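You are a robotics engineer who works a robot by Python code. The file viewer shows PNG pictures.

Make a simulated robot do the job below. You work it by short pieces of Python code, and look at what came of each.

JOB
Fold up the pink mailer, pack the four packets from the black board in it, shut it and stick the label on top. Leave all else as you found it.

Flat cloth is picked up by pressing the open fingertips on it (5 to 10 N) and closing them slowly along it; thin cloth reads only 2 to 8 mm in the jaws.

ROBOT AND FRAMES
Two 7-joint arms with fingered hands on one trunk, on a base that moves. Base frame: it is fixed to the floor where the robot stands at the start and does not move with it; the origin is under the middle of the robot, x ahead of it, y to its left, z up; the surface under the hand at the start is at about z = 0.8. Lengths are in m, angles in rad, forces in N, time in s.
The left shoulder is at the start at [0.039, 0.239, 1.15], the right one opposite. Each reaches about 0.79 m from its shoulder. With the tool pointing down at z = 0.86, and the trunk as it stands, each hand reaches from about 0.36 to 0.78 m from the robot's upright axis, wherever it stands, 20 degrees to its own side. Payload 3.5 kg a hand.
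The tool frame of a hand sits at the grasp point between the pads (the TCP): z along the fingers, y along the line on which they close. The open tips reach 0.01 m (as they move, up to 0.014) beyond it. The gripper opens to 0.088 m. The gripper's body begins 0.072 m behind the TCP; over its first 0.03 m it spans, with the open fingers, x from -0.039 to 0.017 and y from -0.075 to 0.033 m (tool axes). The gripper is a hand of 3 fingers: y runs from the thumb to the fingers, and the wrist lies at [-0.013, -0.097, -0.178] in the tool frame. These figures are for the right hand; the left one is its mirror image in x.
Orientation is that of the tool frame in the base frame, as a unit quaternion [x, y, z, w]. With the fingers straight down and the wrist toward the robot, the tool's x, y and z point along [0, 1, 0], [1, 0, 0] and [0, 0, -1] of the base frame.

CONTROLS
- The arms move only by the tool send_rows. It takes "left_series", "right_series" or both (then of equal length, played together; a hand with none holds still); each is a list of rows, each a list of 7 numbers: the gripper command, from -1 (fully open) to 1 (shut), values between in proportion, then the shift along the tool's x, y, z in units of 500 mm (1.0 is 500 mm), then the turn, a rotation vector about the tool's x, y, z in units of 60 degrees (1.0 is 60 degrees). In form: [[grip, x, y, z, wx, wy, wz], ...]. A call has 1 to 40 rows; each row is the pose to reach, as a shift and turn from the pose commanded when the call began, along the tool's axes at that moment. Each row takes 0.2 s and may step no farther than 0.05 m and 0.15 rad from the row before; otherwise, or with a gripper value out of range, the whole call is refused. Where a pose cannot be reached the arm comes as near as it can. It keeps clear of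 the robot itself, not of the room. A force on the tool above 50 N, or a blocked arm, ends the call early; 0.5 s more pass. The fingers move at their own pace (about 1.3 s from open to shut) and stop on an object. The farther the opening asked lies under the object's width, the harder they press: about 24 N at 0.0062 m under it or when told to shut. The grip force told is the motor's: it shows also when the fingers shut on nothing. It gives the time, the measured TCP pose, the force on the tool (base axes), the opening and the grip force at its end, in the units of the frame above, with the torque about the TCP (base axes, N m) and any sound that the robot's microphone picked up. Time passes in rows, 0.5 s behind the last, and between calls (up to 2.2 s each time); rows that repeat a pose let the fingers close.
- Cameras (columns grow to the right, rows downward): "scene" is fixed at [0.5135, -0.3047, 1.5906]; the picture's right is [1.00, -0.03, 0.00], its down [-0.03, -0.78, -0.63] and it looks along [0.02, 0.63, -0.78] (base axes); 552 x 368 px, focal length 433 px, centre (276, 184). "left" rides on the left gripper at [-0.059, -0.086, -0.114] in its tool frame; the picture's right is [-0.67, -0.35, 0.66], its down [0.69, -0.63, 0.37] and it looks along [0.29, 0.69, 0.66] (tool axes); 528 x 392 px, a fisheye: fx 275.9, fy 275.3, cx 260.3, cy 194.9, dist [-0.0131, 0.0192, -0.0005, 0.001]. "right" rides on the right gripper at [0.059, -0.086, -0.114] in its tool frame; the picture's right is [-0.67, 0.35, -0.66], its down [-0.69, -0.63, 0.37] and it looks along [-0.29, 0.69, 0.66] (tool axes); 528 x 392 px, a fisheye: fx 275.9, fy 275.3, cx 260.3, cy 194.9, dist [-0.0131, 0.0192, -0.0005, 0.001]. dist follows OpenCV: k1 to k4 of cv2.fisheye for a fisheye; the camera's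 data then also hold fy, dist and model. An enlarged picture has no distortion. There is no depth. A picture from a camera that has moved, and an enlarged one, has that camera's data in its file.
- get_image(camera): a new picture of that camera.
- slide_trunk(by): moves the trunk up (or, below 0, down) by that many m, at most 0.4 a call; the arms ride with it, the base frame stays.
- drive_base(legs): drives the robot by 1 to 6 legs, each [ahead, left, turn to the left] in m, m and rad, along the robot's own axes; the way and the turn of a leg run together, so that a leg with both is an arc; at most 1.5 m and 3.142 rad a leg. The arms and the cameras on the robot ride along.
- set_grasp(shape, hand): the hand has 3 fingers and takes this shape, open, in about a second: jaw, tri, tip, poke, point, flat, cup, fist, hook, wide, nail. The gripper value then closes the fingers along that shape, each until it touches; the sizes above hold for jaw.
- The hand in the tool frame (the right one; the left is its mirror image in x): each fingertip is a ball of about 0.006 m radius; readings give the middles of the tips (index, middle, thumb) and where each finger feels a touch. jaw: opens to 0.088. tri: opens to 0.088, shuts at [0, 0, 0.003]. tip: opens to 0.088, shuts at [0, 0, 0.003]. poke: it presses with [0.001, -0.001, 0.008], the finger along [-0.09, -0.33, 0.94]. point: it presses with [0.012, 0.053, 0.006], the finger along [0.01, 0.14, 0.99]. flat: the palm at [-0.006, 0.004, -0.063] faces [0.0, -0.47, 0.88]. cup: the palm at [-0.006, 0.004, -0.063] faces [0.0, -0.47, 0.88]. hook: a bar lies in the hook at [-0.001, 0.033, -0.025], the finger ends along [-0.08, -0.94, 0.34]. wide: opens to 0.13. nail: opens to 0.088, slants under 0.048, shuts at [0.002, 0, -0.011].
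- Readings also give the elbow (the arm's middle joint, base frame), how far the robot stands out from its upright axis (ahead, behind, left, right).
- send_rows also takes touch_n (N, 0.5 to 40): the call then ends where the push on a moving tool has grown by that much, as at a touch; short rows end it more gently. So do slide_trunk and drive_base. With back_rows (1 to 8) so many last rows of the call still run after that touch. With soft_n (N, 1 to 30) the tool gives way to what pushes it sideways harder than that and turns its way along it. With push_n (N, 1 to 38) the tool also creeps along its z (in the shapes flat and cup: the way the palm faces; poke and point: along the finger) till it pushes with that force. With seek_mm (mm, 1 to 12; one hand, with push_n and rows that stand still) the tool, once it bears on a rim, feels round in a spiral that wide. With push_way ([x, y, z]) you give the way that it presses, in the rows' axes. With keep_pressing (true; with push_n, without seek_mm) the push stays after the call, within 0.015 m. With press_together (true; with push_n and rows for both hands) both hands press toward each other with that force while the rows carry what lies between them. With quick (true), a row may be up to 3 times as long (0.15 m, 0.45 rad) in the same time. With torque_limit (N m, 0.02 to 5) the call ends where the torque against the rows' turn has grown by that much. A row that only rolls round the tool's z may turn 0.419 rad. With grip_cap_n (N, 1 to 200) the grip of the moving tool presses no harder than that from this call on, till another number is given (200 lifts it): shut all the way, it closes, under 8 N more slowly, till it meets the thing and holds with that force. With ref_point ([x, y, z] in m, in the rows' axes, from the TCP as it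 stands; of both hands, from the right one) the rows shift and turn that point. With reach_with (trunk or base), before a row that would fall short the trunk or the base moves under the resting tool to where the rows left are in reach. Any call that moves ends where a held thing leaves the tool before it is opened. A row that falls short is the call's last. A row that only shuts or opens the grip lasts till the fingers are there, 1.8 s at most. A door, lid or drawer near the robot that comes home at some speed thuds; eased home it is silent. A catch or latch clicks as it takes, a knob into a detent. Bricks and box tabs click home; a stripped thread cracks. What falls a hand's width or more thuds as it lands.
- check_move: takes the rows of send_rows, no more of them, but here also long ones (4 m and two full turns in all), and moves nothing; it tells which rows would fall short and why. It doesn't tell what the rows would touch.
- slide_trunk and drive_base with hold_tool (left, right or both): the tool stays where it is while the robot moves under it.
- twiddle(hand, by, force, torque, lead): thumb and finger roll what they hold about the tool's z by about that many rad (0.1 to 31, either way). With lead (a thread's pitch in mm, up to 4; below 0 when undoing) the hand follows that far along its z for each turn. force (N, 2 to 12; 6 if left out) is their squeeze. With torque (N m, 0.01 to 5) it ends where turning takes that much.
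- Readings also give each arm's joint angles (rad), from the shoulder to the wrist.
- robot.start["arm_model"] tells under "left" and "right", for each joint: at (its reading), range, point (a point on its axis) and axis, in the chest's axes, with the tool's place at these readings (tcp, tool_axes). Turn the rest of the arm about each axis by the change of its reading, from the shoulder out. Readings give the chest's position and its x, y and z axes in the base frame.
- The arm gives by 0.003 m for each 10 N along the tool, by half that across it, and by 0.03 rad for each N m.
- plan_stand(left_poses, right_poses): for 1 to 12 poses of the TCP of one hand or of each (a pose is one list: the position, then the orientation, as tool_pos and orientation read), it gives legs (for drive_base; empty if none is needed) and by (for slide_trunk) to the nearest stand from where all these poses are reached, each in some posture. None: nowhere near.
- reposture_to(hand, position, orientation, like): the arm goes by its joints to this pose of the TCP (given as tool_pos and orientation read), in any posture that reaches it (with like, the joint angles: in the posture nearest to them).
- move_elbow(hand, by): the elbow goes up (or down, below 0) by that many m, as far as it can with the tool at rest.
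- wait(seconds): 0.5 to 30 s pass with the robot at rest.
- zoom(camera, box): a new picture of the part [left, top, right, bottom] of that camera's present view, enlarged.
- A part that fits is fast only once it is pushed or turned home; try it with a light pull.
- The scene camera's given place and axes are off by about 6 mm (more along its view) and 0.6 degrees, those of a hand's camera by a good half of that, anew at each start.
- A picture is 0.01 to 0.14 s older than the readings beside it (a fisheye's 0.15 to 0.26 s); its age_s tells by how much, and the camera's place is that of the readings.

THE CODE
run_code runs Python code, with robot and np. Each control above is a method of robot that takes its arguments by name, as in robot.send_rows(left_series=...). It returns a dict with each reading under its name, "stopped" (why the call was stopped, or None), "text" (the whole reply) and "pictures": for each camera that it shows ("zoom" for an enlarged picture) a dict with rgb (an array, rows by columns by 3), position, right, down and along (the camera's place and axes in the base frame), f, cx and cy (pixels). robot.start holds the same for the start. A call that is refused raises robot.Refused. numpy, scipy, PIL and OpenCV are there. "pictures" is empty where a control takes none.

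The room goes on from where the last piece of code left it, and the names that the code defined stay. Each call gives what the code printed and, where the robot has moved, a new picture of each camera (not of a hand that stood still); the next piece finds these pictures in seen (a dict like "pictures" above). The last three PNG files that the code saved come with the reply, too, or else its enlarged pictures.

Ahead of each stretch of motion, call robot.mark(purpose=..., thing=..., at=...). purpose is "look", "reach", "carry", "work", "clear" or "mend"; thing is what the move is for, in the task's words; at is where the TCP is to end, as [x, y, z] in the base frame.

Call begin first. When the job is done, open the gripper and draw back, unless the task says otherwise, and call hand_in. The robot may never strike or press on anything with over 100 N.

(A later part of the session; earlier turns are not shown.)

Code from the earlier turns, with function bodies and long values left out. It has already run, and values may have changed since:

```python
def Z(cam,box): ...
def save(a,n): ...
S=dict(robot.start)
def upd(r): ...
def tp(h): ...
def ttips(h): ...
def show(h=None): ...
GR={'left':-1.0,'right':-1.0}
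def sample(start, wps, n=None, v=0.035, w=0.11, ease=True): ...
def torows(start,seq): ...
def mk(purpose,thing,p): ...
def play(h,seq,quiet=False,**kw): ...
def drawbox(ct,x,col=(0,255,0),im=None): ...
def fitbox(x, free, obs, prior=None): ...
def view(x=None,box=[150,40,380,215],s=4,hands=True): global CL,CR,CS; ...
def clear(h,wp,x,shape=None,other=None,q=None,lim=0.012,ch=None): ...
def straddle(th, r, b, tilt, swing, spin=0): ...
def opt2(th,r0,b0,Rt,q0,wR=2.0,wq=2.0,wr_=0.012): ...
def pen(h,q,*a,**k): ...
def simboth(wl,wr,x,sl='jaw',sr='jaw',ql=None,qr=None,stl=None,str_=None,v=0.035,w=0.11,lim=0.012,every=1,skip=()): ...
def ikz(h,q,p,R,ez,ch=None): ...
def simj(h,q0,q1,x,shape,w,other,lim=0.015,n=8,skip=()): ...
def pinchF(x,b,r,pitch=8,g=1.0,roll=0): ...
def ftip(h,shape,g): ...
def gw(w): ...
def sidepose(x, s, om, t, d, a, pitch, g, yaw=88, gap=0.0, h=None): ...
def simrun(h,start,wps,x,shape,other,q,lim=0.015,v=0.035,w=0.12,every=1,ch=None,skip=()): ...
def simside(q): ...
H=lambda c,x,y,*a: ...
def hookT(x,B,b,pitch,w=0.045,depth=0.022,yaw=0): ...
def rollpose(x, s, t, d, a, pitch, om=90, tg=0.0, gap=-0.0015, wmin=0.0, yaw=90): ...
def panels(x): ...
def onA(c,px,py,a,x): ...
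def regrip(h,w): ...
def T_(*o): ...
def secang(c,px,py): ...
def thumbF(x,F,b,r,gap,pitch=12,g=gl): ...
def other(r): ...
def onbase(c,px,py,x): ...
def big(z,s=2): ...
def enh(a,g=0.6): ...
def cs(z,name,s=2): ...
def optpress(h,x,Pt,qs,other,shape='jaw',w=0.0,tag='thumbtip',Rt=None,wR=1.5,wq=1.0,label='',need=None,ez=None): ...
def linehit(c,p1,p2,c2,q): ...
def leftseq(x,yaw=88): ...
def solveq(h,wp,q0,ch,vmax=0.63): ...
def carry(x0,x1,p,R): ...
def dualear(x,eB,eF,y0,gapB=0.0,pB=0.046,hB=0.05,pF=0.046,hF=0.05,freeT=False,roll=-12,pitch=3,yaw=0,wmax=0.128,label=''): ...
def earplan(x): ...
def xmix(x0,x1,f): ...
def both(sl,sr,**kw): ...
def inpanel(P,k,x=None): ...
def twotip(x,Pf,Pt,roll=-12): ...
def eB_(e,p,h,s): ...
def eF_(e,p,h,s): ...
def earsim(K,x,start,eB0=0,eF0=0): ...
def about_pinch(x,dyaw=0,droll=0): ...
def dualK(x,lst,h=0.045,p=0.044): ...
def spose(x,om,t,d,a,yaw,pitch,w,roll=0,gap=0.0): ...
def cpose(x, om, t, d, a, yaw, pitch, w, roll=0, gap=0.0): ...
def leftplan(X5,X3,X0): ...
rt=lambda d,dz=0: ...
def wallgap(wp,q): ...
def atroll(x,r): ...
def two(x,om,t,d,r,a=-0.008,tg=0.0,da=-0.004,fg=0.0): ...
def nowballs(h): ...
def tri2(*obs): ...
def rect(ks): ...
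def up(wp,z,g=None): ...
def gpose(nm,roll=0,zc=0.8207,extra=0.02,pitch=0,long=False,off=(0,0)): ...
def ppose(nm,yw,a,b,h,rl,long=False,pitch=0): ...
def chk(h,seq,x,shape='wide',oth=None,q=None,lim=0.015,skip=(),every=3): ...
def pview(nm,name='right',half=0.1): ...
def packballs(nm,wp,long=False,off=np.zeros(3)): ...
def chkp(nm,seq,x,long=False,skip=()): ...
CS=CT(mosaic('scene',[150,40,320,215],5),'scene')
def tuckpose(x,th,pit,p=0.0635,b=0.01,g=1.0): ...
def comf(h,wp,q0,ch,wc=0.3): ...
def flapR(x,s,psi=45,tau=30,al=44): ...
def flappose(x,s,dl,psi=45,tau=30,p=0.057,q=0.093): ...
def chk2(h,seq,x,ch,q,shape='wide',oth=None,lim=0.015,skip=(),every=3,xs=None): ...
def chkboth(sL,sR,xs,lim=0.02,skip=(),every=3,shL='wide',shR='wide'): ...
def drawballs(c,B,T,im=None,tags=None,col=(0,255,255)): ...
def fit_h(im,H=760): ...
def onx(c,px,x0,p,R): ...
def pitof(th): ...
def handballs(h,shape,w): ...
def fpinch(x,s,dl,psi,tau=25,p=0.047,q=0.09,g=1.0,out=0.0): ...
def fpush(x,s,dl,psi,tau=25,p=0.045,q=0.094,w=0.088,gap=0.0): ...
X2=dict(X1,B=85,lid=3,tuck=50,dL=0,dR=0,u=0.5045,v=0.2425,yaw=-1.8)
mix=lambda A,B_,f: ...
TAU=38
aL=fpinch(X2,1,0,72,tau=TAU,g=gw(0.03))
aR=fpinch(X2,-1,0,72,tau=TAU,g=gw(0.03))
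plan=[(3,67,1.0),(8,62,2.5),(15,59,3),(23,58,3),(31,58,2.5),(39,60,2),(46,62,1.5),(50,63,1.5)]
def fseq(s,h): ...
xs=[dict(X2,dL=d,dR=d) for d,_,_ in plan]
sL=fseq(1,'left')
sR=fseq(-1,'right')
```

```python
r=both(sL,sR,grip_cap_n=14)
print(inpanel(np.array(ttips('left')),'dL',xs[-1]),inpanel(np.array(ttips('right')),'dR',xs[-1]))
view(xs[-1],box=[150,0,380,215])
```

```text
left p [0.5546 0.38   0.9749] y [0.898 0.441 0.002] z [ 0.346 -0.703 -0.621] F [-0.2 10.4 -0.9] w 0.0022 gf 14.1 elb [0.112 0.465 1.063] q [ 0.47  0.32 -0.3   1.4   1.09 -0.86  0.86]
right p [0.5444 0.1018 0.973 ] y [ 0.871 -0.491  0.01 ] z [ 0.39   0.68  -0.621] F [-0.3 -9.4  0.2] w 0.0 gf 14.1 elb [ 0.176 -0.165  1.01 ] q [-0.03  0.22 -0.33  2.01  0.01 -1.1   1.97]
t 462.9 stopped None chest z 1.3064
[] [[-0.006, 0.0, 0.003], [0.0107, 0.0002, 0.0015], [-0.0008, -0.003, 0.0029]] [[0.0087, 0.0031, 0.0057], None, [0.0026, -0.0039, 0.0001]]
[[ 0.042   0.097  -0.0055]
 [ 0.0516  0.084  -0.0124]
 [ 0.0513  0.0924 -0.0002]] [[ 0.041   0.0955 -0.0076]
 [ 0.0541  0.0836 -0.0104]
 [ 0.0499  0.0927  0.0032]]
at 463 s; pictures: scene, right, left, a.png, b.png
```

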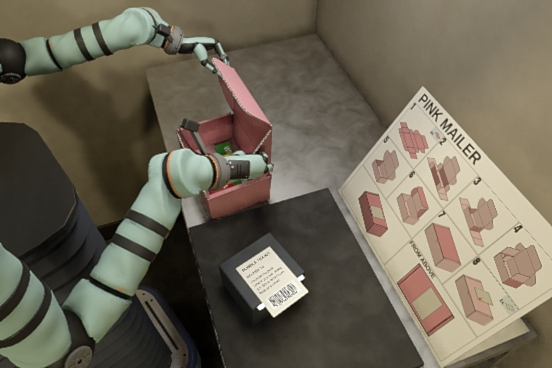

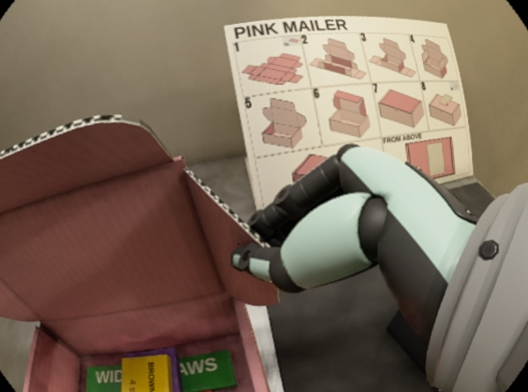

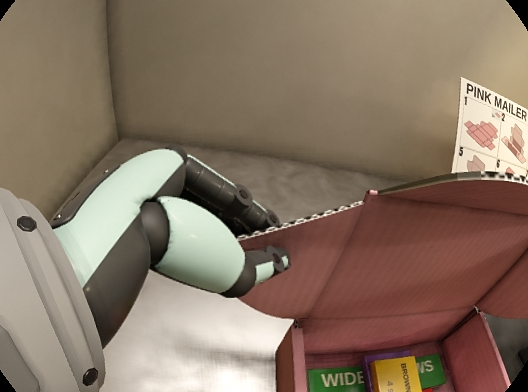

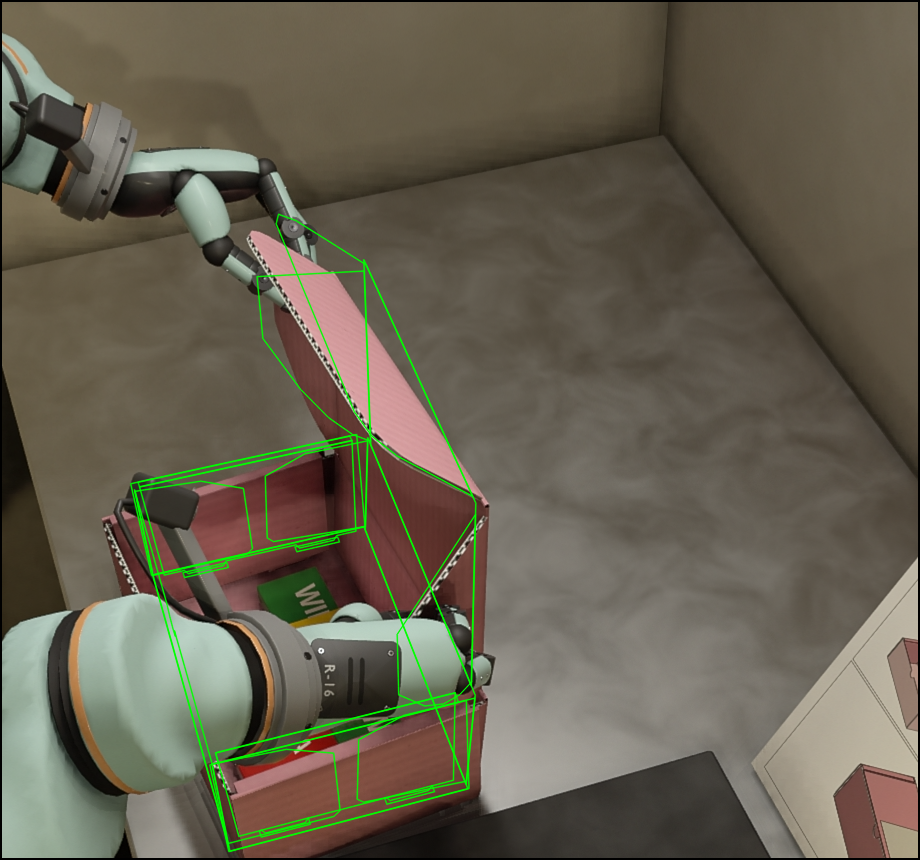

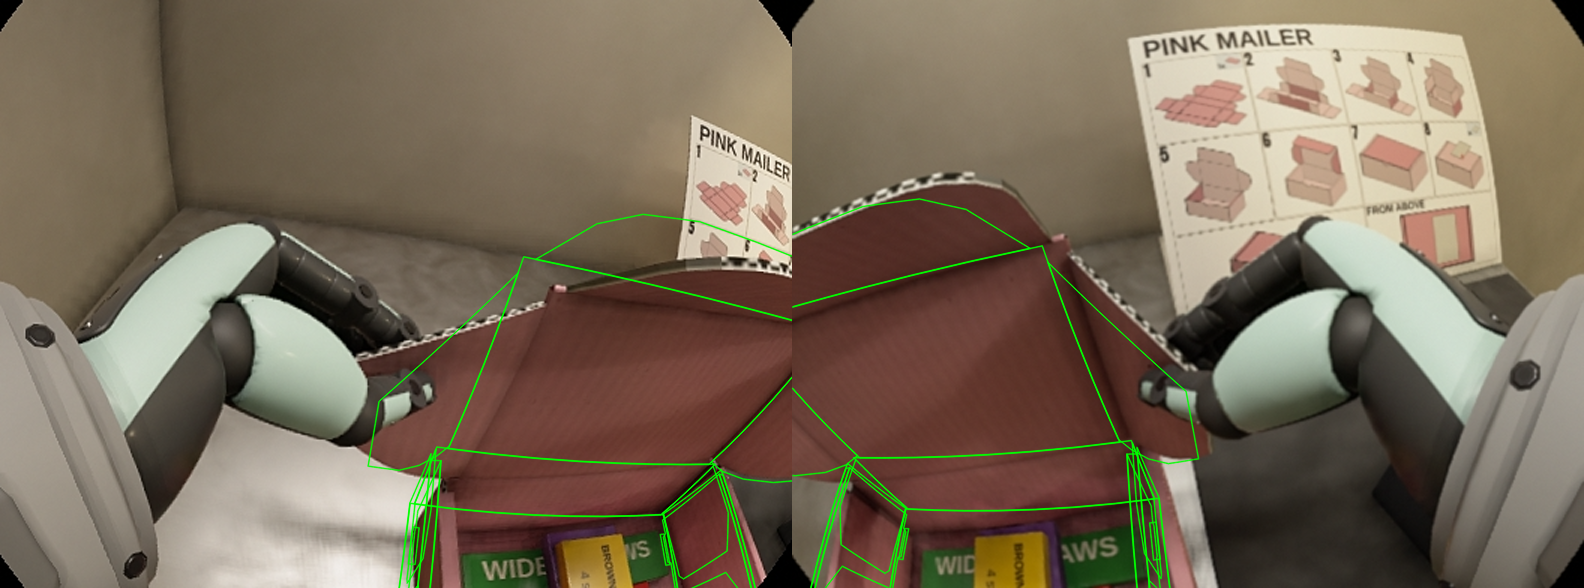

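```python
cL=cs(Z('left',[200,140,528,392]),'left',2); cR=cs(Z('right',[0,100,328,392]),'right',2)
print(cL['rgb'].shape,cR['rgb'].shape)
save(enh(cL['rgb'],0.75),'a.png'); save(enh(cR['rgb'],0.75),'b.png'); save(CS['rgb'],'c.png'); print(S['left_moment'],S['right_moment'])
```

```text
(1056, 1056, 3) (1056, 1056, 3)
[0.03, 0.03, -0.01] [-0.07, 0.06, -0.3]
at 463 s; pictures: a.png, b.png, c.png
```

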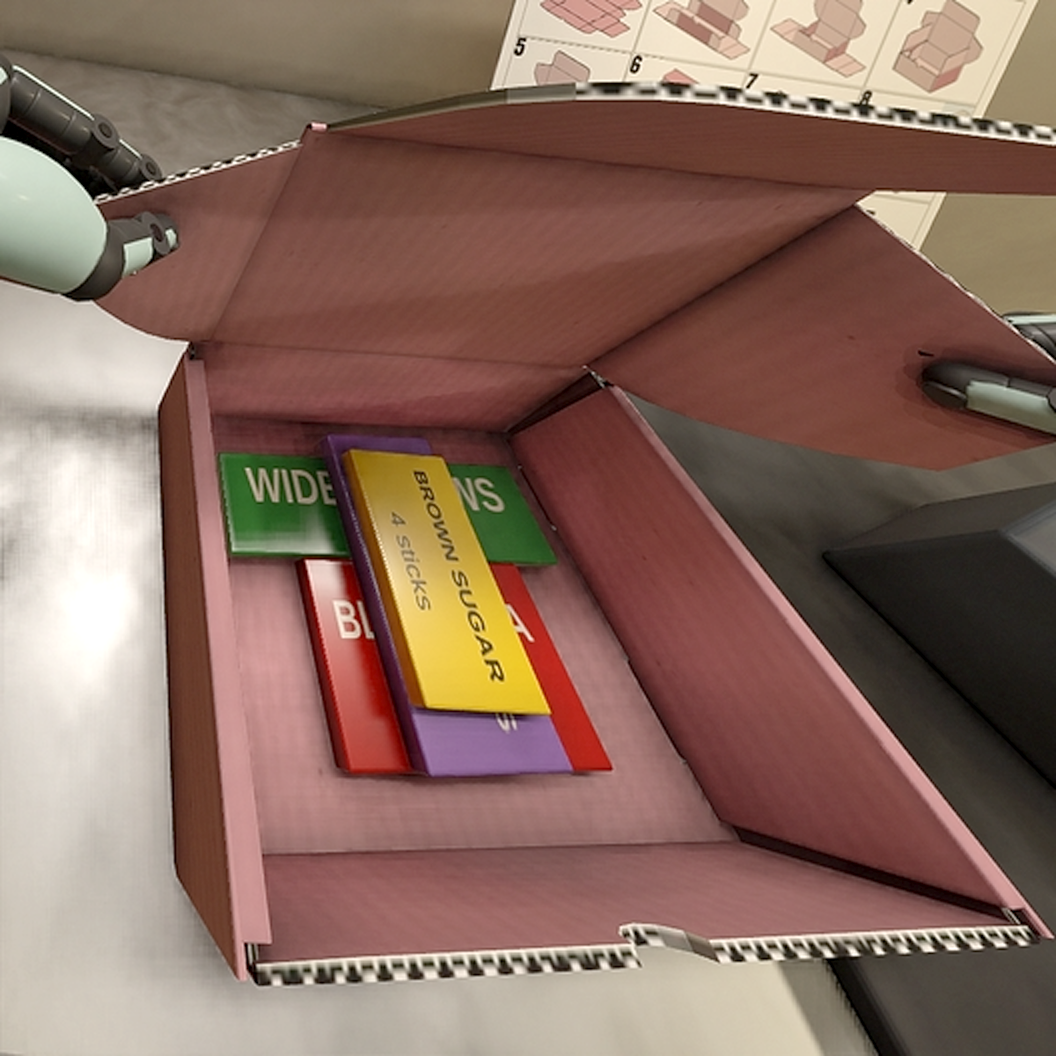

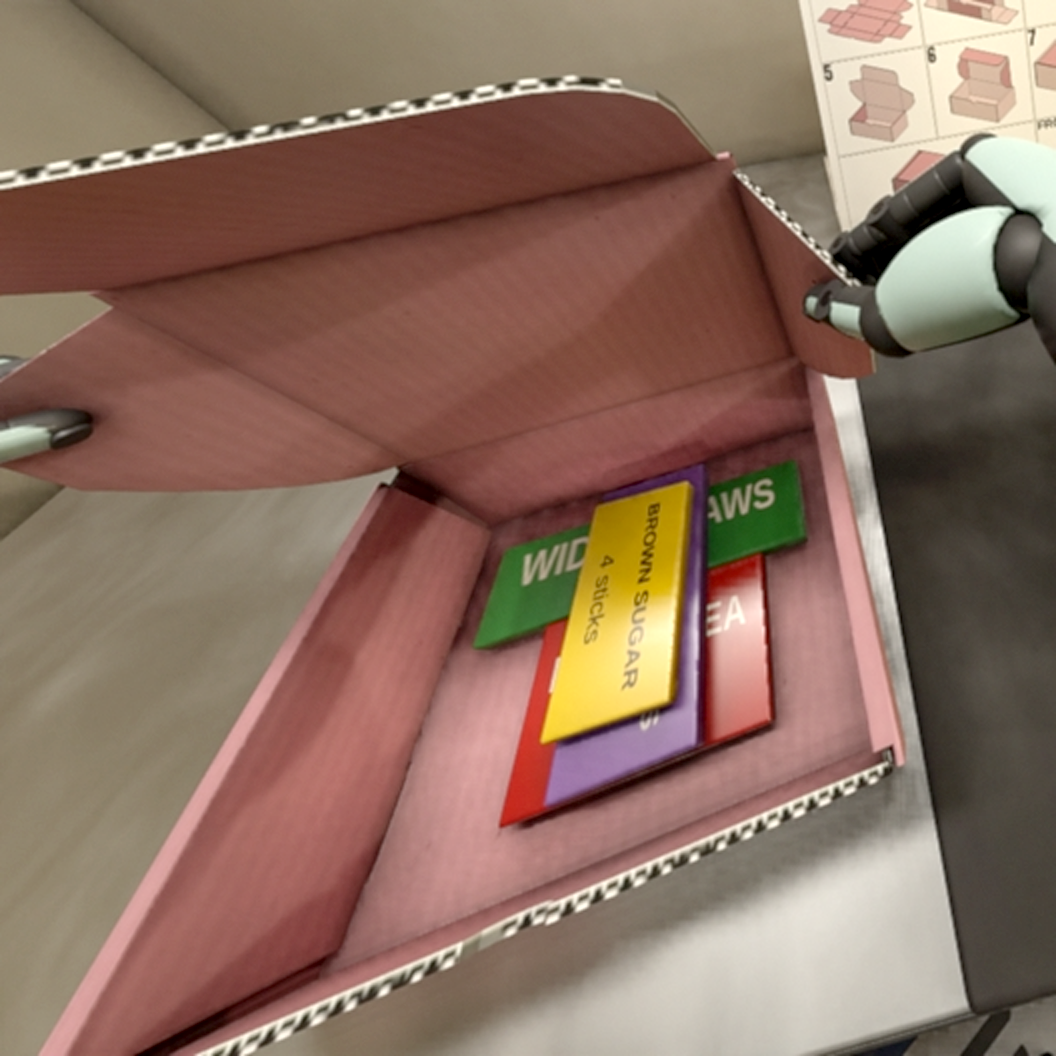

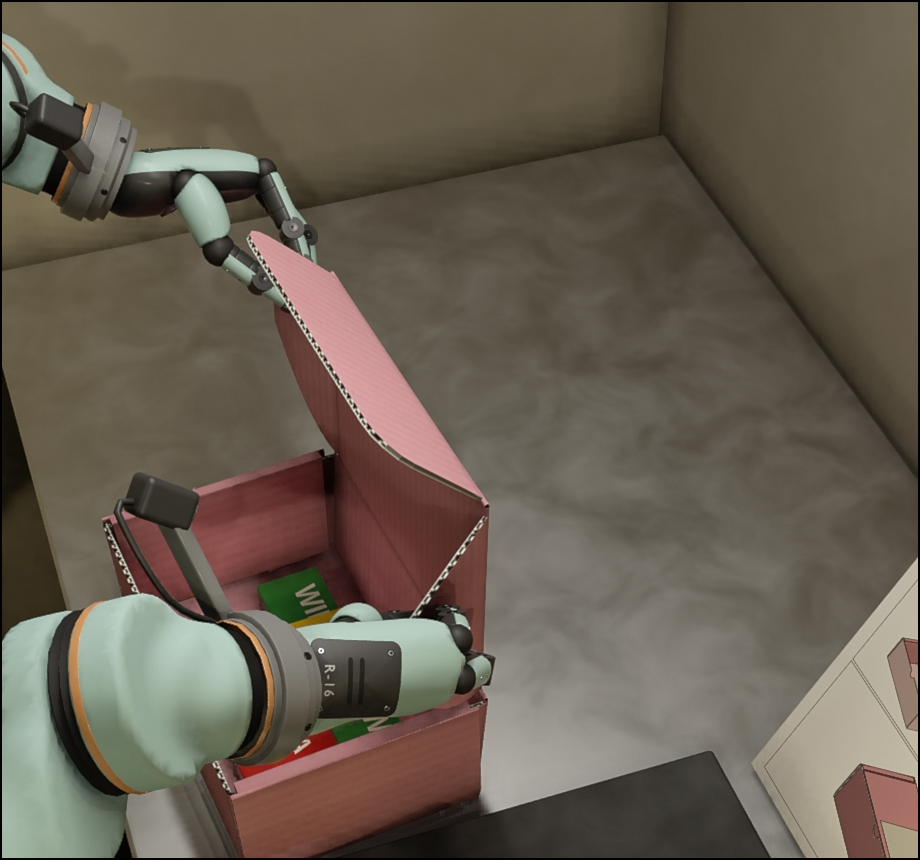

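```python
obs=[(cL,259,962,'F',0.0763,0.11),(cL,1030,926,'F',0.0763,-0.11),(cL,510,433,'base',0.0698,-0.1035),(cL,722,822,'base',-0.0645,-0.1035),(cL,588,366,'lid',0,-0.103),(cL,307,134,'lid',0.1345,0.103),(cL,870,192,'lid',0.1345,-0.103),(cL,855,206,'dR',0,0.127),(cL,938,470,'dR',0.069,0.059),(cL,302,147,'dL',0,0.127),(cL,207,342,'lid',0,0.103),
(cR,885,762,'F',0.0763,-0.11),(cR,92,294,'lid',0.1345,0.103),(cR,728,162,'lid',0.1345,-0.103),(cR,402,467,'lid',0,0.103),(cR,488,527,'base',0.0698,0.1035),(cR,872,372,'dR',0.069,0.059),(cR,112,308,'dL',0,0.127),(cR,68,488,'dL',0.046,0.028),
(CS,106,523,'F',0.0763,0.11),(CS,234,793,'F',0.0763,-0.11),(CS,485,518,'dR',0,0.127),(CS,248,240,'tuck',0.069,0.085),(CS,370,436,'tuck',0.069,-0.085)]
X3=fitbox(dict(X2,dL=10,dR=60,yaw=6),['u','v','yaw','B','lid','tuck','dL','dR','pitch','roll','z'],obs,prior={'z':(0.8032,0.001)})
print(inpanel(np.array(ttips('left')),'dL',X3),inpanel(np.array(ttips('right')),'dR',X3))
save(np.hstack([fit_h(drawbox(cL,X3),780),fit_h(drawbox(cR,X3),780)]),'a.png'); save(drawbox(CS,X3),'b.png')
```

```text
{'u': 0.496, 'v': 0.2283, 'z': 0.8036, 'yaw': 5.5, 'F': 90.5, 'pitch': 0.1, 'roll': 0.7, 'B': 84.8, 'lid': 3.4, 'eBR': 90, 'eFR': 90, 'oR': 90, 'tR': 180, 'tuck': 47.5, 't1R': 76, 'oL': 90, 'eBL': 90, 'eFL': 90, 'tL': 180, 't1L': 78, 'dL': 24.4, 'dR': 58.9} res mm [ 1.5  0.9  6.   2.8  2.1  1.6  1.9  0.3  1.4  0.5  0.7  2.9  2.4  2.7  1.9  4.6  1.2  1.5 42.   0.4  0.1  2.3  0.8  3.5]
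[[ 0.0366  0.0959 -0.014 ]
 [ 0.0477  0.0829 -0.0175]
 [ 0.0437  0.0913 -0.006 ]] [[ 0.0412  0.0966 -0.0013]
 [ 0.0543  0.0847 -0.0046]
 [ 0.0504  0.0937  0.0092]]
at 463 s; pictures: a.png, b.png
```

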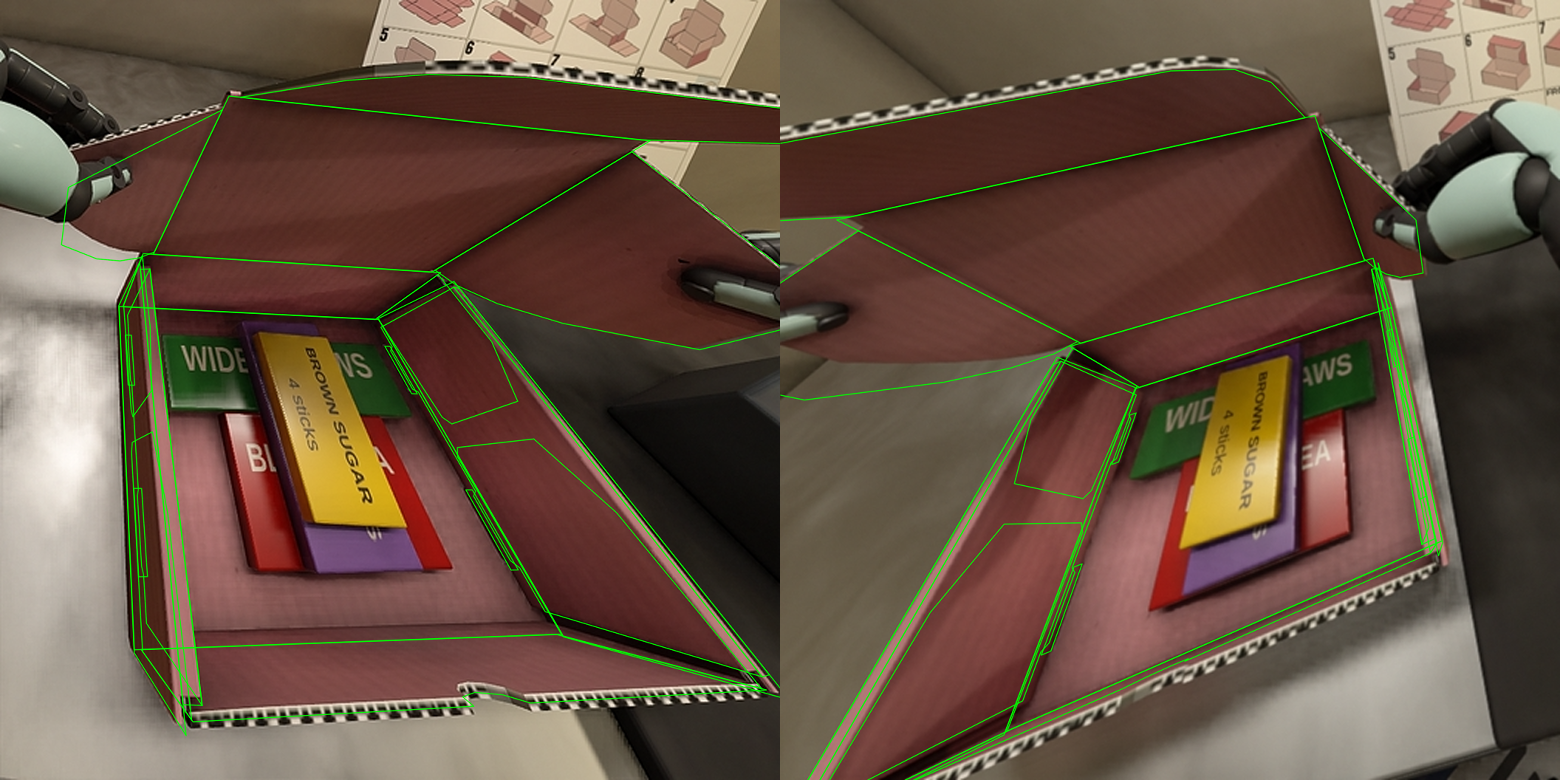

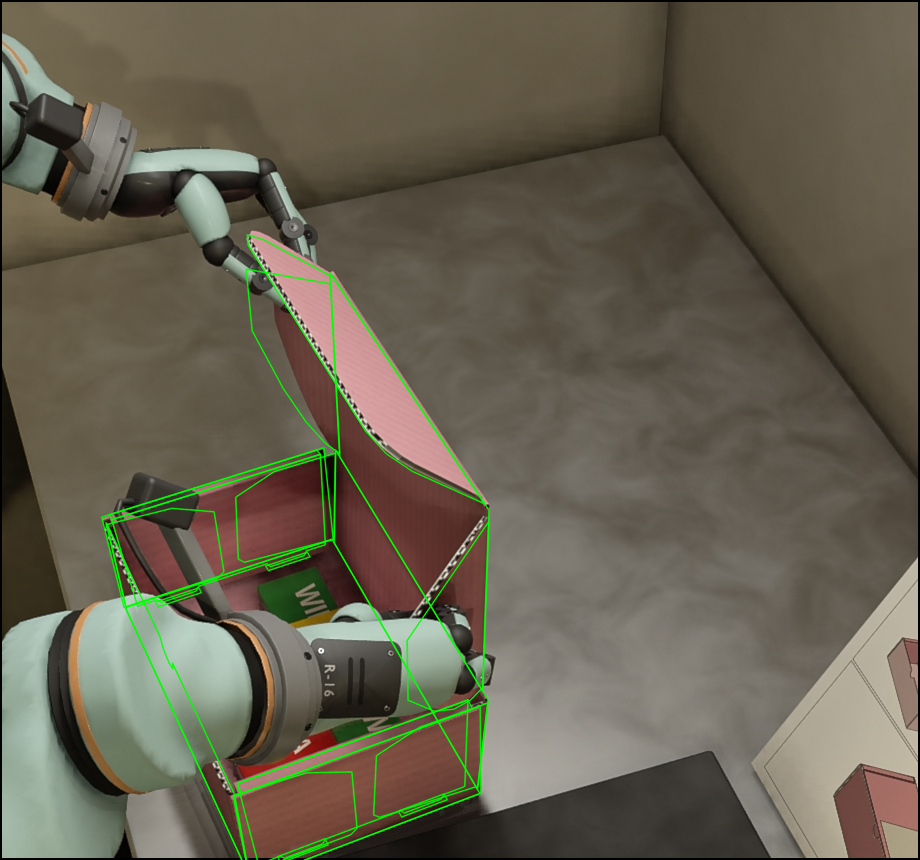

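```python
obs[18]=(cR,68,488,'dL',0.069,0.059)
X3=fitbox(dict(X3,pitch=0,roll=0,z=0.8032),['u','v','yaw','B','lid','tuck','dL','dR'],obs)
print(inpanel(np.array(ttips('left')),'dL',X3),inpanel(np.array(ttips('right')),'dR',X3))
pc=inpanel(tp('left')[0]+tp('left')[1]@[0,0,0.003],'dL',X3)[0]; print(pc)
d0=X3['dL']; plan=[(d0+2,64,0.3),(d0+6,57,0.8),(d0+12,51,1),(d0+20,48,1),(d0+28,48,0.5),(d0+36,50,0),(d0+43,52,-0.5)]
p0=fpinch(X3,1,d0,70,tau=TAU,p=pc[0],q=pc[1])[0]; off=tp('left')[0]-p0; print(off)
sL=[(lambda w_:(w_[0]+off,w_[1],1.0))(fpinch(X3,1,dl,psi,tau=TAU,p=pc[0],q=pc[1],out=-e/1000)) for dl,psi,e in plan]
xs=[dict(X3,dL=d) for d,_,_ in plan]
chkboth(sL,[tp('right')+(1.0,)]*len(sL),xs,skip=('dL','dR'),every=2)
```

```text
{'u': 0.4963, 'v': 0.2268, 'z': 0.8032, 'yaw': 5.2, 'F': 90.5, 'pitch': 0, 'roll': 0, 'B': 84.4, 'lid': 4.0, 'eBR': 90, 'eFR': 90, 'oR': 90, 'tR': 180, 'tuck': 47.2, 't1R': 76, 'oL': 90, 'eBL': 90, 'eFL': 90, 'tL': 180, 't1L': 78, 'dL': 9.5, 'dR': 59.0} res mm [0.7 1.8 3.9 2.6 0.8 0.8 2.6 1.  2.3 2.  0.6 2.4 2.1 3.7 3.7 6.9 1.5 2.  4.8 1.3 0.6 1.1 0.7 1.7]
[[ 0.0389  0.0979 -0.0032]
 [ 0.0507  0.085  -0.0036]
 [ 0.0437  0.0935  0.0063]] [[ 0.0408  0.0955 -0.0021]
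 [ 0.0539  0.0836 -0.0052]
 [ 0.0501  0.0928  0.0085]]
[0.0427 0.0925 0.0001]
[-0.0015 -0.0004  0.0001]
0 L 0.0 [ 0.4  0.3 -0.3  1.4  0.9 -0.8  1. ] [0.11 0.45 1.05] [] R 0.0 [-0.   0.2 -0.3  2.   0.  -1.1  2. ] []
2 L 0.0 [ 0.3  0.1 -0.2  1.6  0.5 -0.9  1.3] [0.09 0.4  1.03] [] R 0.0 [-0.   0.2 -0.3  2.   0.  -1.1  2. ] []
4 L 0.0 [ 0.3  0.1 -0.2  1.6  0.4 -0.9  1.3] [0.08 0.38 1.02] [] R 0.0 [-0.   0.2 -0.3  2.   0.  -1.1  2. ] []
6 L 0.0 [ 0.3  0.1 -0.2  1.7  0.5 -0.9  1.3] [0.07 0.39 1.02] [] R 0.0 [-0.   0.2 -0.3  2.   0.  -1.1  2. ] []
at 463 s; pictures: none, as the robot has not moved
```

```python
mk('work','left dust flap',sL[-1][0])
r=play('left',sL,grip_cap_n=15); show('right'); print(S['left_moment'],S['right_moment'])
view(xs[-1],box=[150,0,380,235])
```

```text
left p [0.5274 0.3609 0.9785] y [0.726 0.688 0.004] z [ 0.545 -0.571 -0.614] F [-0.6  5.7 -1.1] w 0.0018 gf 15.0 elb [0.071 0.424 1.027] q [ 0.29  0.22 -0.34  1.67  0.48 -0.91  1.45]
t 464.8 stopped None chest z 1.3063
   touch [[-0.0043, 0.0012, 0.0039], [0.0074, -0.0021, 0.002], [-0.0013, -0.0041, 0.001]] []
right p [0.5443 0.1025 0.972 ] y [ 0.871 -0.491  0.008] z [ 0.39   0.681 -0.62 ] F [ 2.  -6.4  0.3] w 0.0 gf 14.1 elb [ 0.175 -0.166  1.01 ] q [-0.02  0.22 -0.33  2.01  0.01 -1.1   1.97]
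t 464.8 stopped None chest z 1.3063
[0.03, -0.01, 0.1] [-0.01, -0.02, -0.18]
at 465 s; pictures: scene, left, a.png, b.png
```

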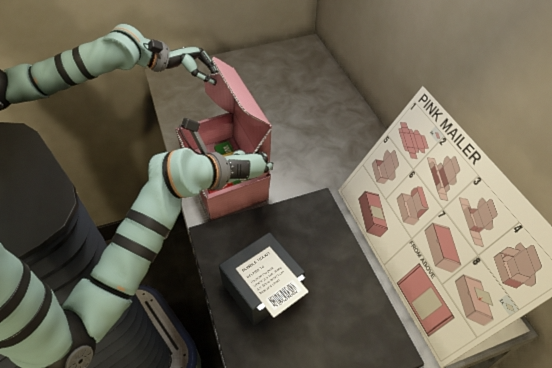

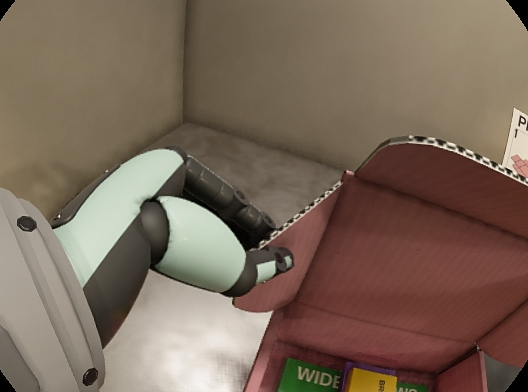

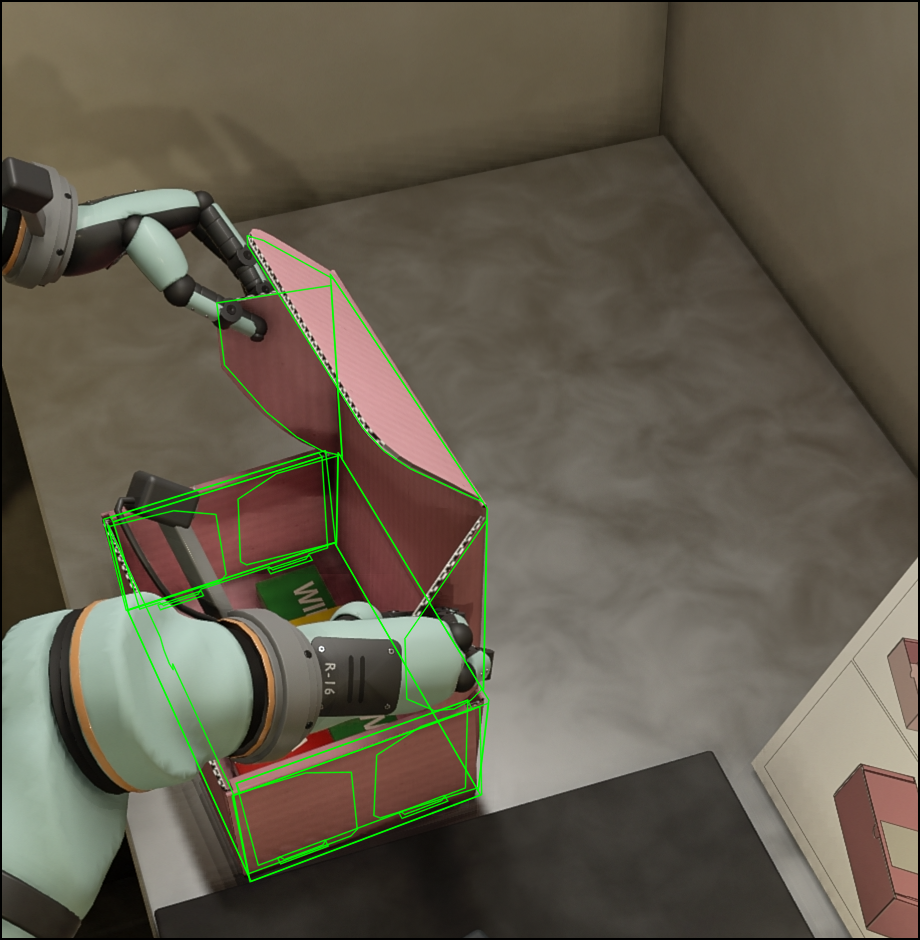

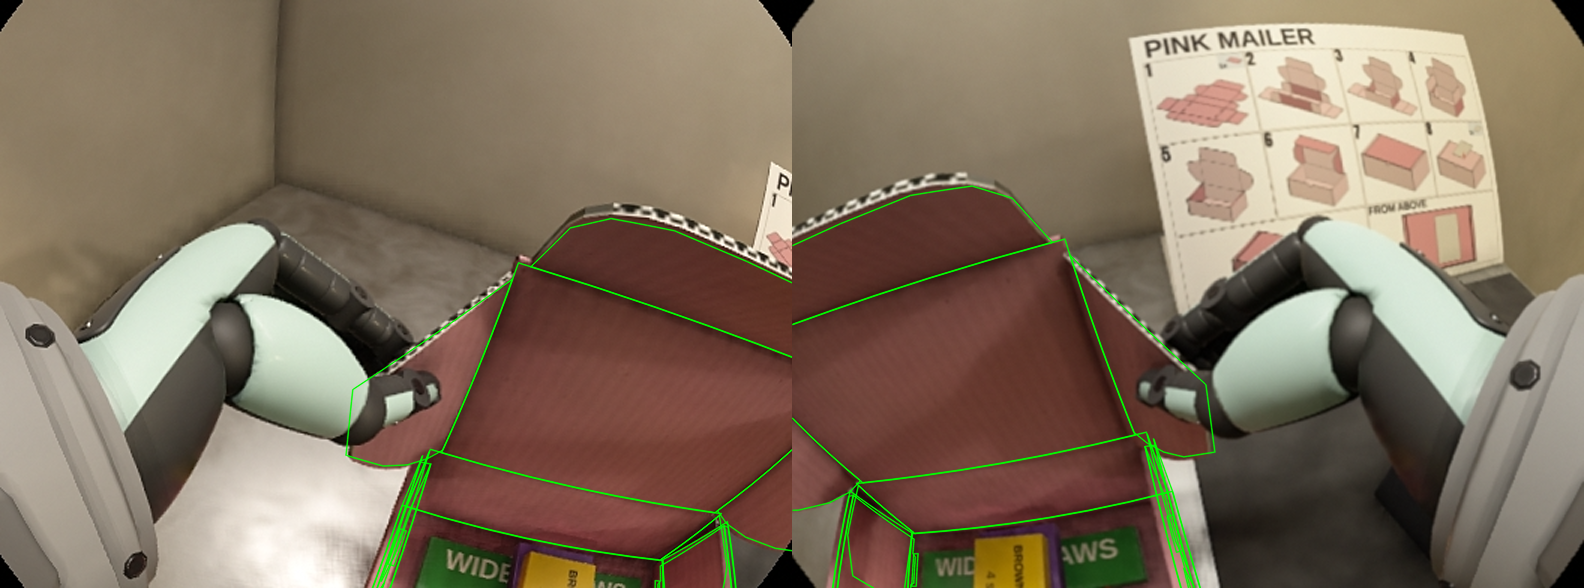

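```python
X4=dict(X3,v=0.2283,u=0.496,dL=52.5,dR=57.5,lid=3.5,B=84.6)
tl=inpanel(np.array(ttips('left')),'dL',X4); tr=inpanel(np.array(ttips('right')),'dR',X4); print(tl,tr)
def pushseq(s,h,t0,d0,psi0,psi1,rows):
    out=[]
    for dl_f,w_,f in rows:
        dl=d0+(100-d0)*dl_f; pp_=t0[0]-0.0055*np.radians(dl-d0)
        out.append(fpush(X4,s,dl,psi0+(psi1-psi0)*f,tau=TAU,p=pp_,q=t0[1],w=w_,gap=-0.002))
    return out
rows=[(0.03,0.012,0.1),(0.08,0.03,0.25),(0.15,0.048,0.45),(0.25,0.066,0.65),(0.38,0.08,0.85),(0.54,0.08,1),(0.7,0.08,1),(0.85,0.08,1),(0.95,0.08,1),(1,0.08,1)]
sL=pushseq(1,'left',tl[0],52.5,52,58,rows); sR=pushseq(-1,'right',tr[0],57.5,56,60,rows)
xs=[dict(X4,dL=52.5+47.5*a,dR=57.5+42.5*a) for a,_,_ in rows]
print(np.round(sL[0][0]-tp('left')[0],4),np.round(sR[0][0]-tp('right')[0],4))
chkboth(sL,sR,xs,skip=('dL','dR'),every=3)
for a,b,x_ in zip(sL,sR,xs):
    print([c for c in clear('left',a,x_,'wide',None,None,0.01)[2] if c[2]=='dL'][:4])
print(robot.check_move(left_series=torows(tp('left'),sL),right_series=torows(tp('right'),sR))['text'])
```

```text
[[ 0.0395  0.098  -0.0007]
 [ 0.049   0.0893 -0.0021]
 [ 0.0446  0.0978  0.0102]] [[ 0.0432  0.0924 -0.0011]
 [ 0.0549  0.0832 -0.0028]
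 [ 0.0521  0.0898  0.008 ]]
[-0.0036 -0.0012 -0.0011] [-0.003   0.0008 -0.    ]
0 L 0.0 [ 0.3  0.2 -0.3  1.7  0.5 -0.9  1.4] [0.07 0.43 1.03] [] R 0.0 [-0.   0.2 -0.3  2.   0.  -1.1  2. ] []
3 L 0.0 [ 0.2  0.3 -0.4  1.8  0.5 -0.9  1.4] [0.05 0.43 1.03] [] R 0.0 [-0.1  0.2 -0.4  2.1 -0.  -1.1  2. ] []
6 L 0.0 [ 0.2  0.3 -0.4  1.8  0.5 -0.9  1.4] [0.05 0.42 1.02] [] R 0.0 [-0.1  0.2 -0.4  2.1 -0.  -1.1  2. ] []
9 L 0.0 [ 0.2  0.2 -0.4  1.8  0.5 -0.9  1.4] [0.05 0.42 1.02] [] R 0.0 [-0.1  0.2 -0.4  2.  -0.1 -1.1  2. ] []
[(-2, 'indextip', 'dL'), (0, 'middletip', 'dL'), (2, 'index', 'dL'), (5, 'middle', 'dL')]
[(-2, 'indextip', 'dL'), (1, 'middletip', 'dL'), (2, 'index', 'dL'), (6, 'middle', 'dL')]
[(-2, 'indextip', 'dL'), (1, 'middletip', 'dL'), (2, 'index', 'dL'), (6, 'middle', 'dL')]
[(-2, 'indextip', 'dL'), (2, 'index', 'dL'), (2, 'middletip', 'dL'), (8, 'middle', 'dL')]
[(-2, 'indextip', 'dL'), (3, 'index', 'dL'), (3, 'middletip', 'dL'), (9, 'middle', 'dL')]
[(-2, 'indextip', 'dL'), (4, 'index', 'dL'), (4, 'middletip', 'dL')]
[(-2, 'indextip', 'dL'), (4, 'index', 'dL'), (4, 'middletip', 'dL')]
[(-2, 'indextip', 'dL'), (5, 'index', 'dL'), (5, 'middletip', 'dL')]
[(-3, 'indextip', 'dL'), (5, 'index', 'dL'), (5, 'middletip', 'dL')]
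[(-3, 'indextip', 'dL'), (5, 'index', 'dL'), (5, 'middletip', 'dL')]
every row is in reach
left fingertips at the last pose, as now bent (base frame): [[0.38, 0.446, 0.977], [0.372, 0.451, 0.968], [0.372, 0.438, 0.976]]
right fingertips at the last pose, as now bent (base frame): [[0.438, 0.301, 0.975], [0.434, 0.29, 0.965], [0.425, 0.298, 0.973]]
at 465 s; pictures: scene
```

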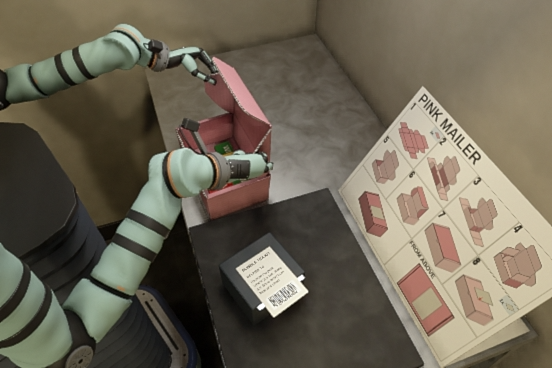

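```python
def pushseq(s,h,t0,d0,psi0,psi1,rows,d1=98):
    out=[]
    for dl_f,w_,f in rows:
        dl=d0+(d1-d0)*dl_f; pp_=t0[0]-0.0055*np.radians(dl-d0)
        out.append(fpush(X4,s,dl,psi0+(psi1-psi0)*f,tau=TAU,p=pp_,q=t0[1],w=w_,gap=-0.0055))
    return out
sL=pushseq(1,'left',tl[0],52.5,52,58,rows); sR=pushseq(-1,'right',tr[0],57.5,56,60,rows)
mk('work','mailer dust flaps',sL[-1][0])
r=both(sL,sR)
xx=dict(X4,dL=98,dR=98)
print(inpanel(np.array(ttips('left')),'dL',xx),inpanel(np.array(ttips('right')),'dR',xx))
view(xx,box=[150,20,380,235])
```

```text
left p [0.4928 0.3068 0.9764] y [ 0.801  0.598 -0.005] z [ 0.469 -0.633 -0.616] F [0.5 1.9 0.5] w 0.0799 gf 0.1 elb [0.05  0.415 1.021] q [ 0.21  0.22 -0.42  1.8   0.51 -0.95  1.42]
right p [0.5008 0.1479 0.9713] y [ 0.912 -0.411  0.002] z [ 0.326  0.719 -0.614] F [-1.4 -2.5  1.4] w 0.0801 gf 0.1 elb [ 0.17  -0.161  1.006] q [-0.03  0.22 -0.48  2.04 -0.05 -1.13  2.03]
t 467.3 stopped None chest z 1.3057
[] [[-0.0068, 0.0471, 0.006], None, None] [[0.0079, 0.0448, 0.0073], None, None]
[[ 0.0327  0.0966 -0.001 ]
 [ 0.0362  0.0857 -0.0078]
 [ 0.1203  0.0911  0.0341]] [[ 0.0414  0.0915  0.0008]
 [ 0.042   0.0818 -0.0096]
 [ 0.1282  0.0855  0.0301]]
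at 468 s; pictures: scene, right, left, a.png, b.png
```

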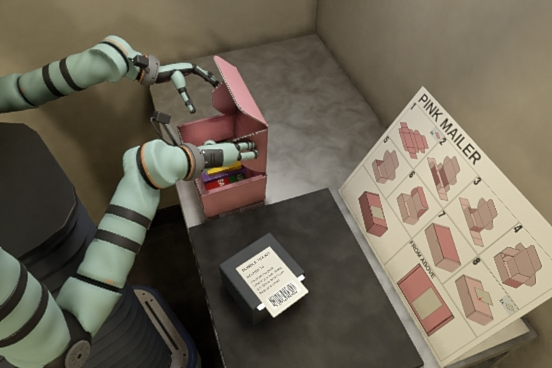

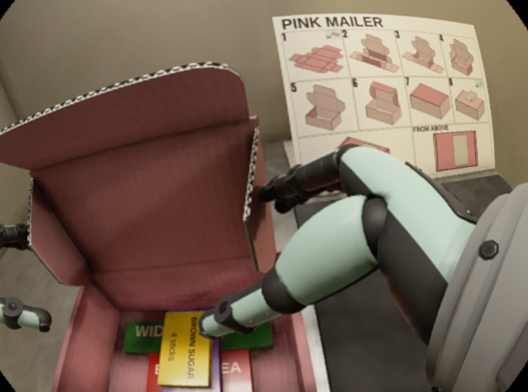

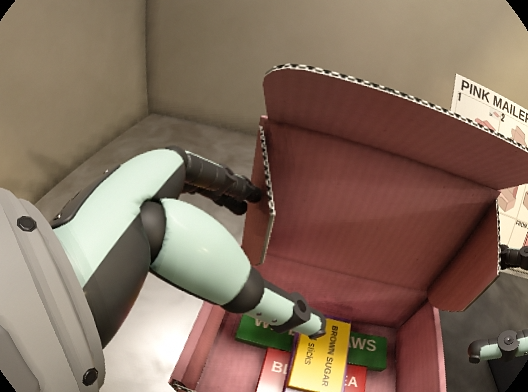

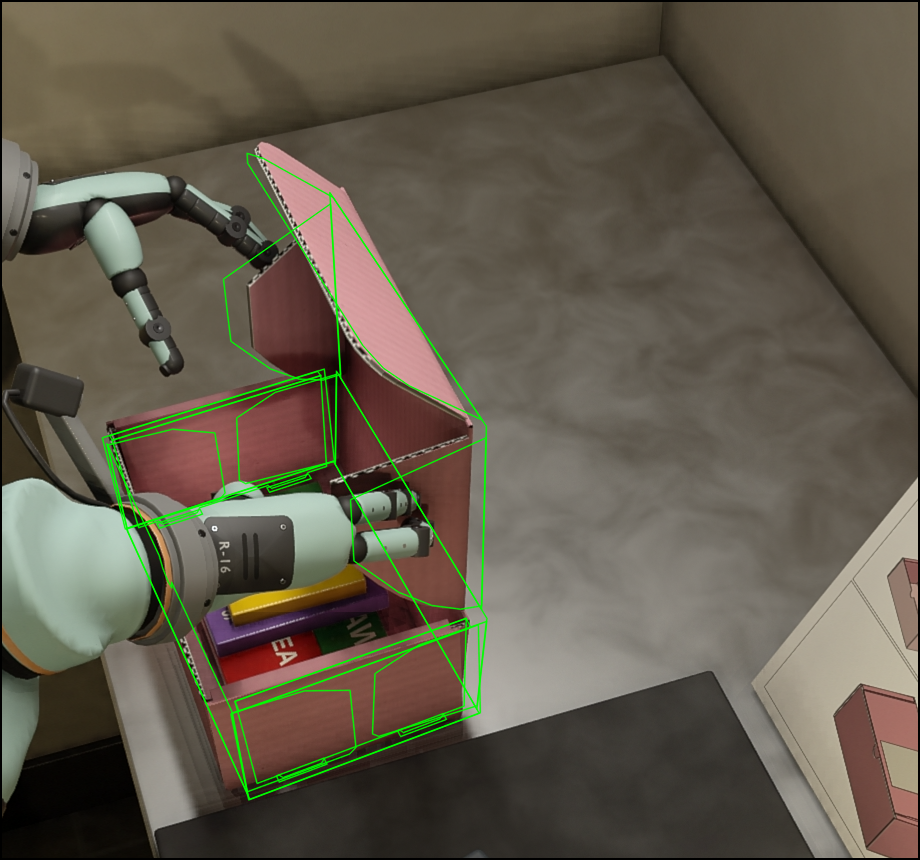

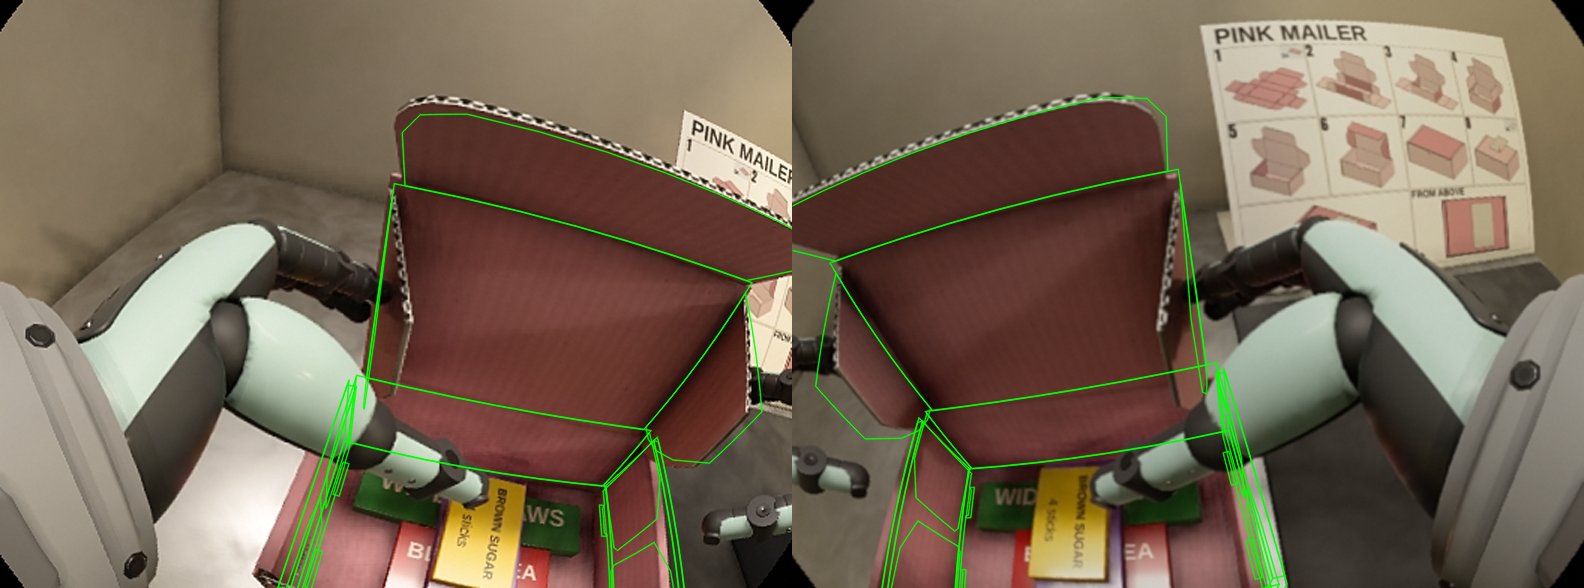

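```python
cL=cs(Z('left',[170,70,528,392]),'left',2); cR=cs(Z('right',[0,70,358,392]),'right',2)
save(enh(cL['rgb'],0.75),'a.png'); save(enh(cR['rgb'],0.75),'b.png'); save(CS['rgb'],'c.png')
```

```text
at 468 s; pictures: a.png, b.png, c.png
```

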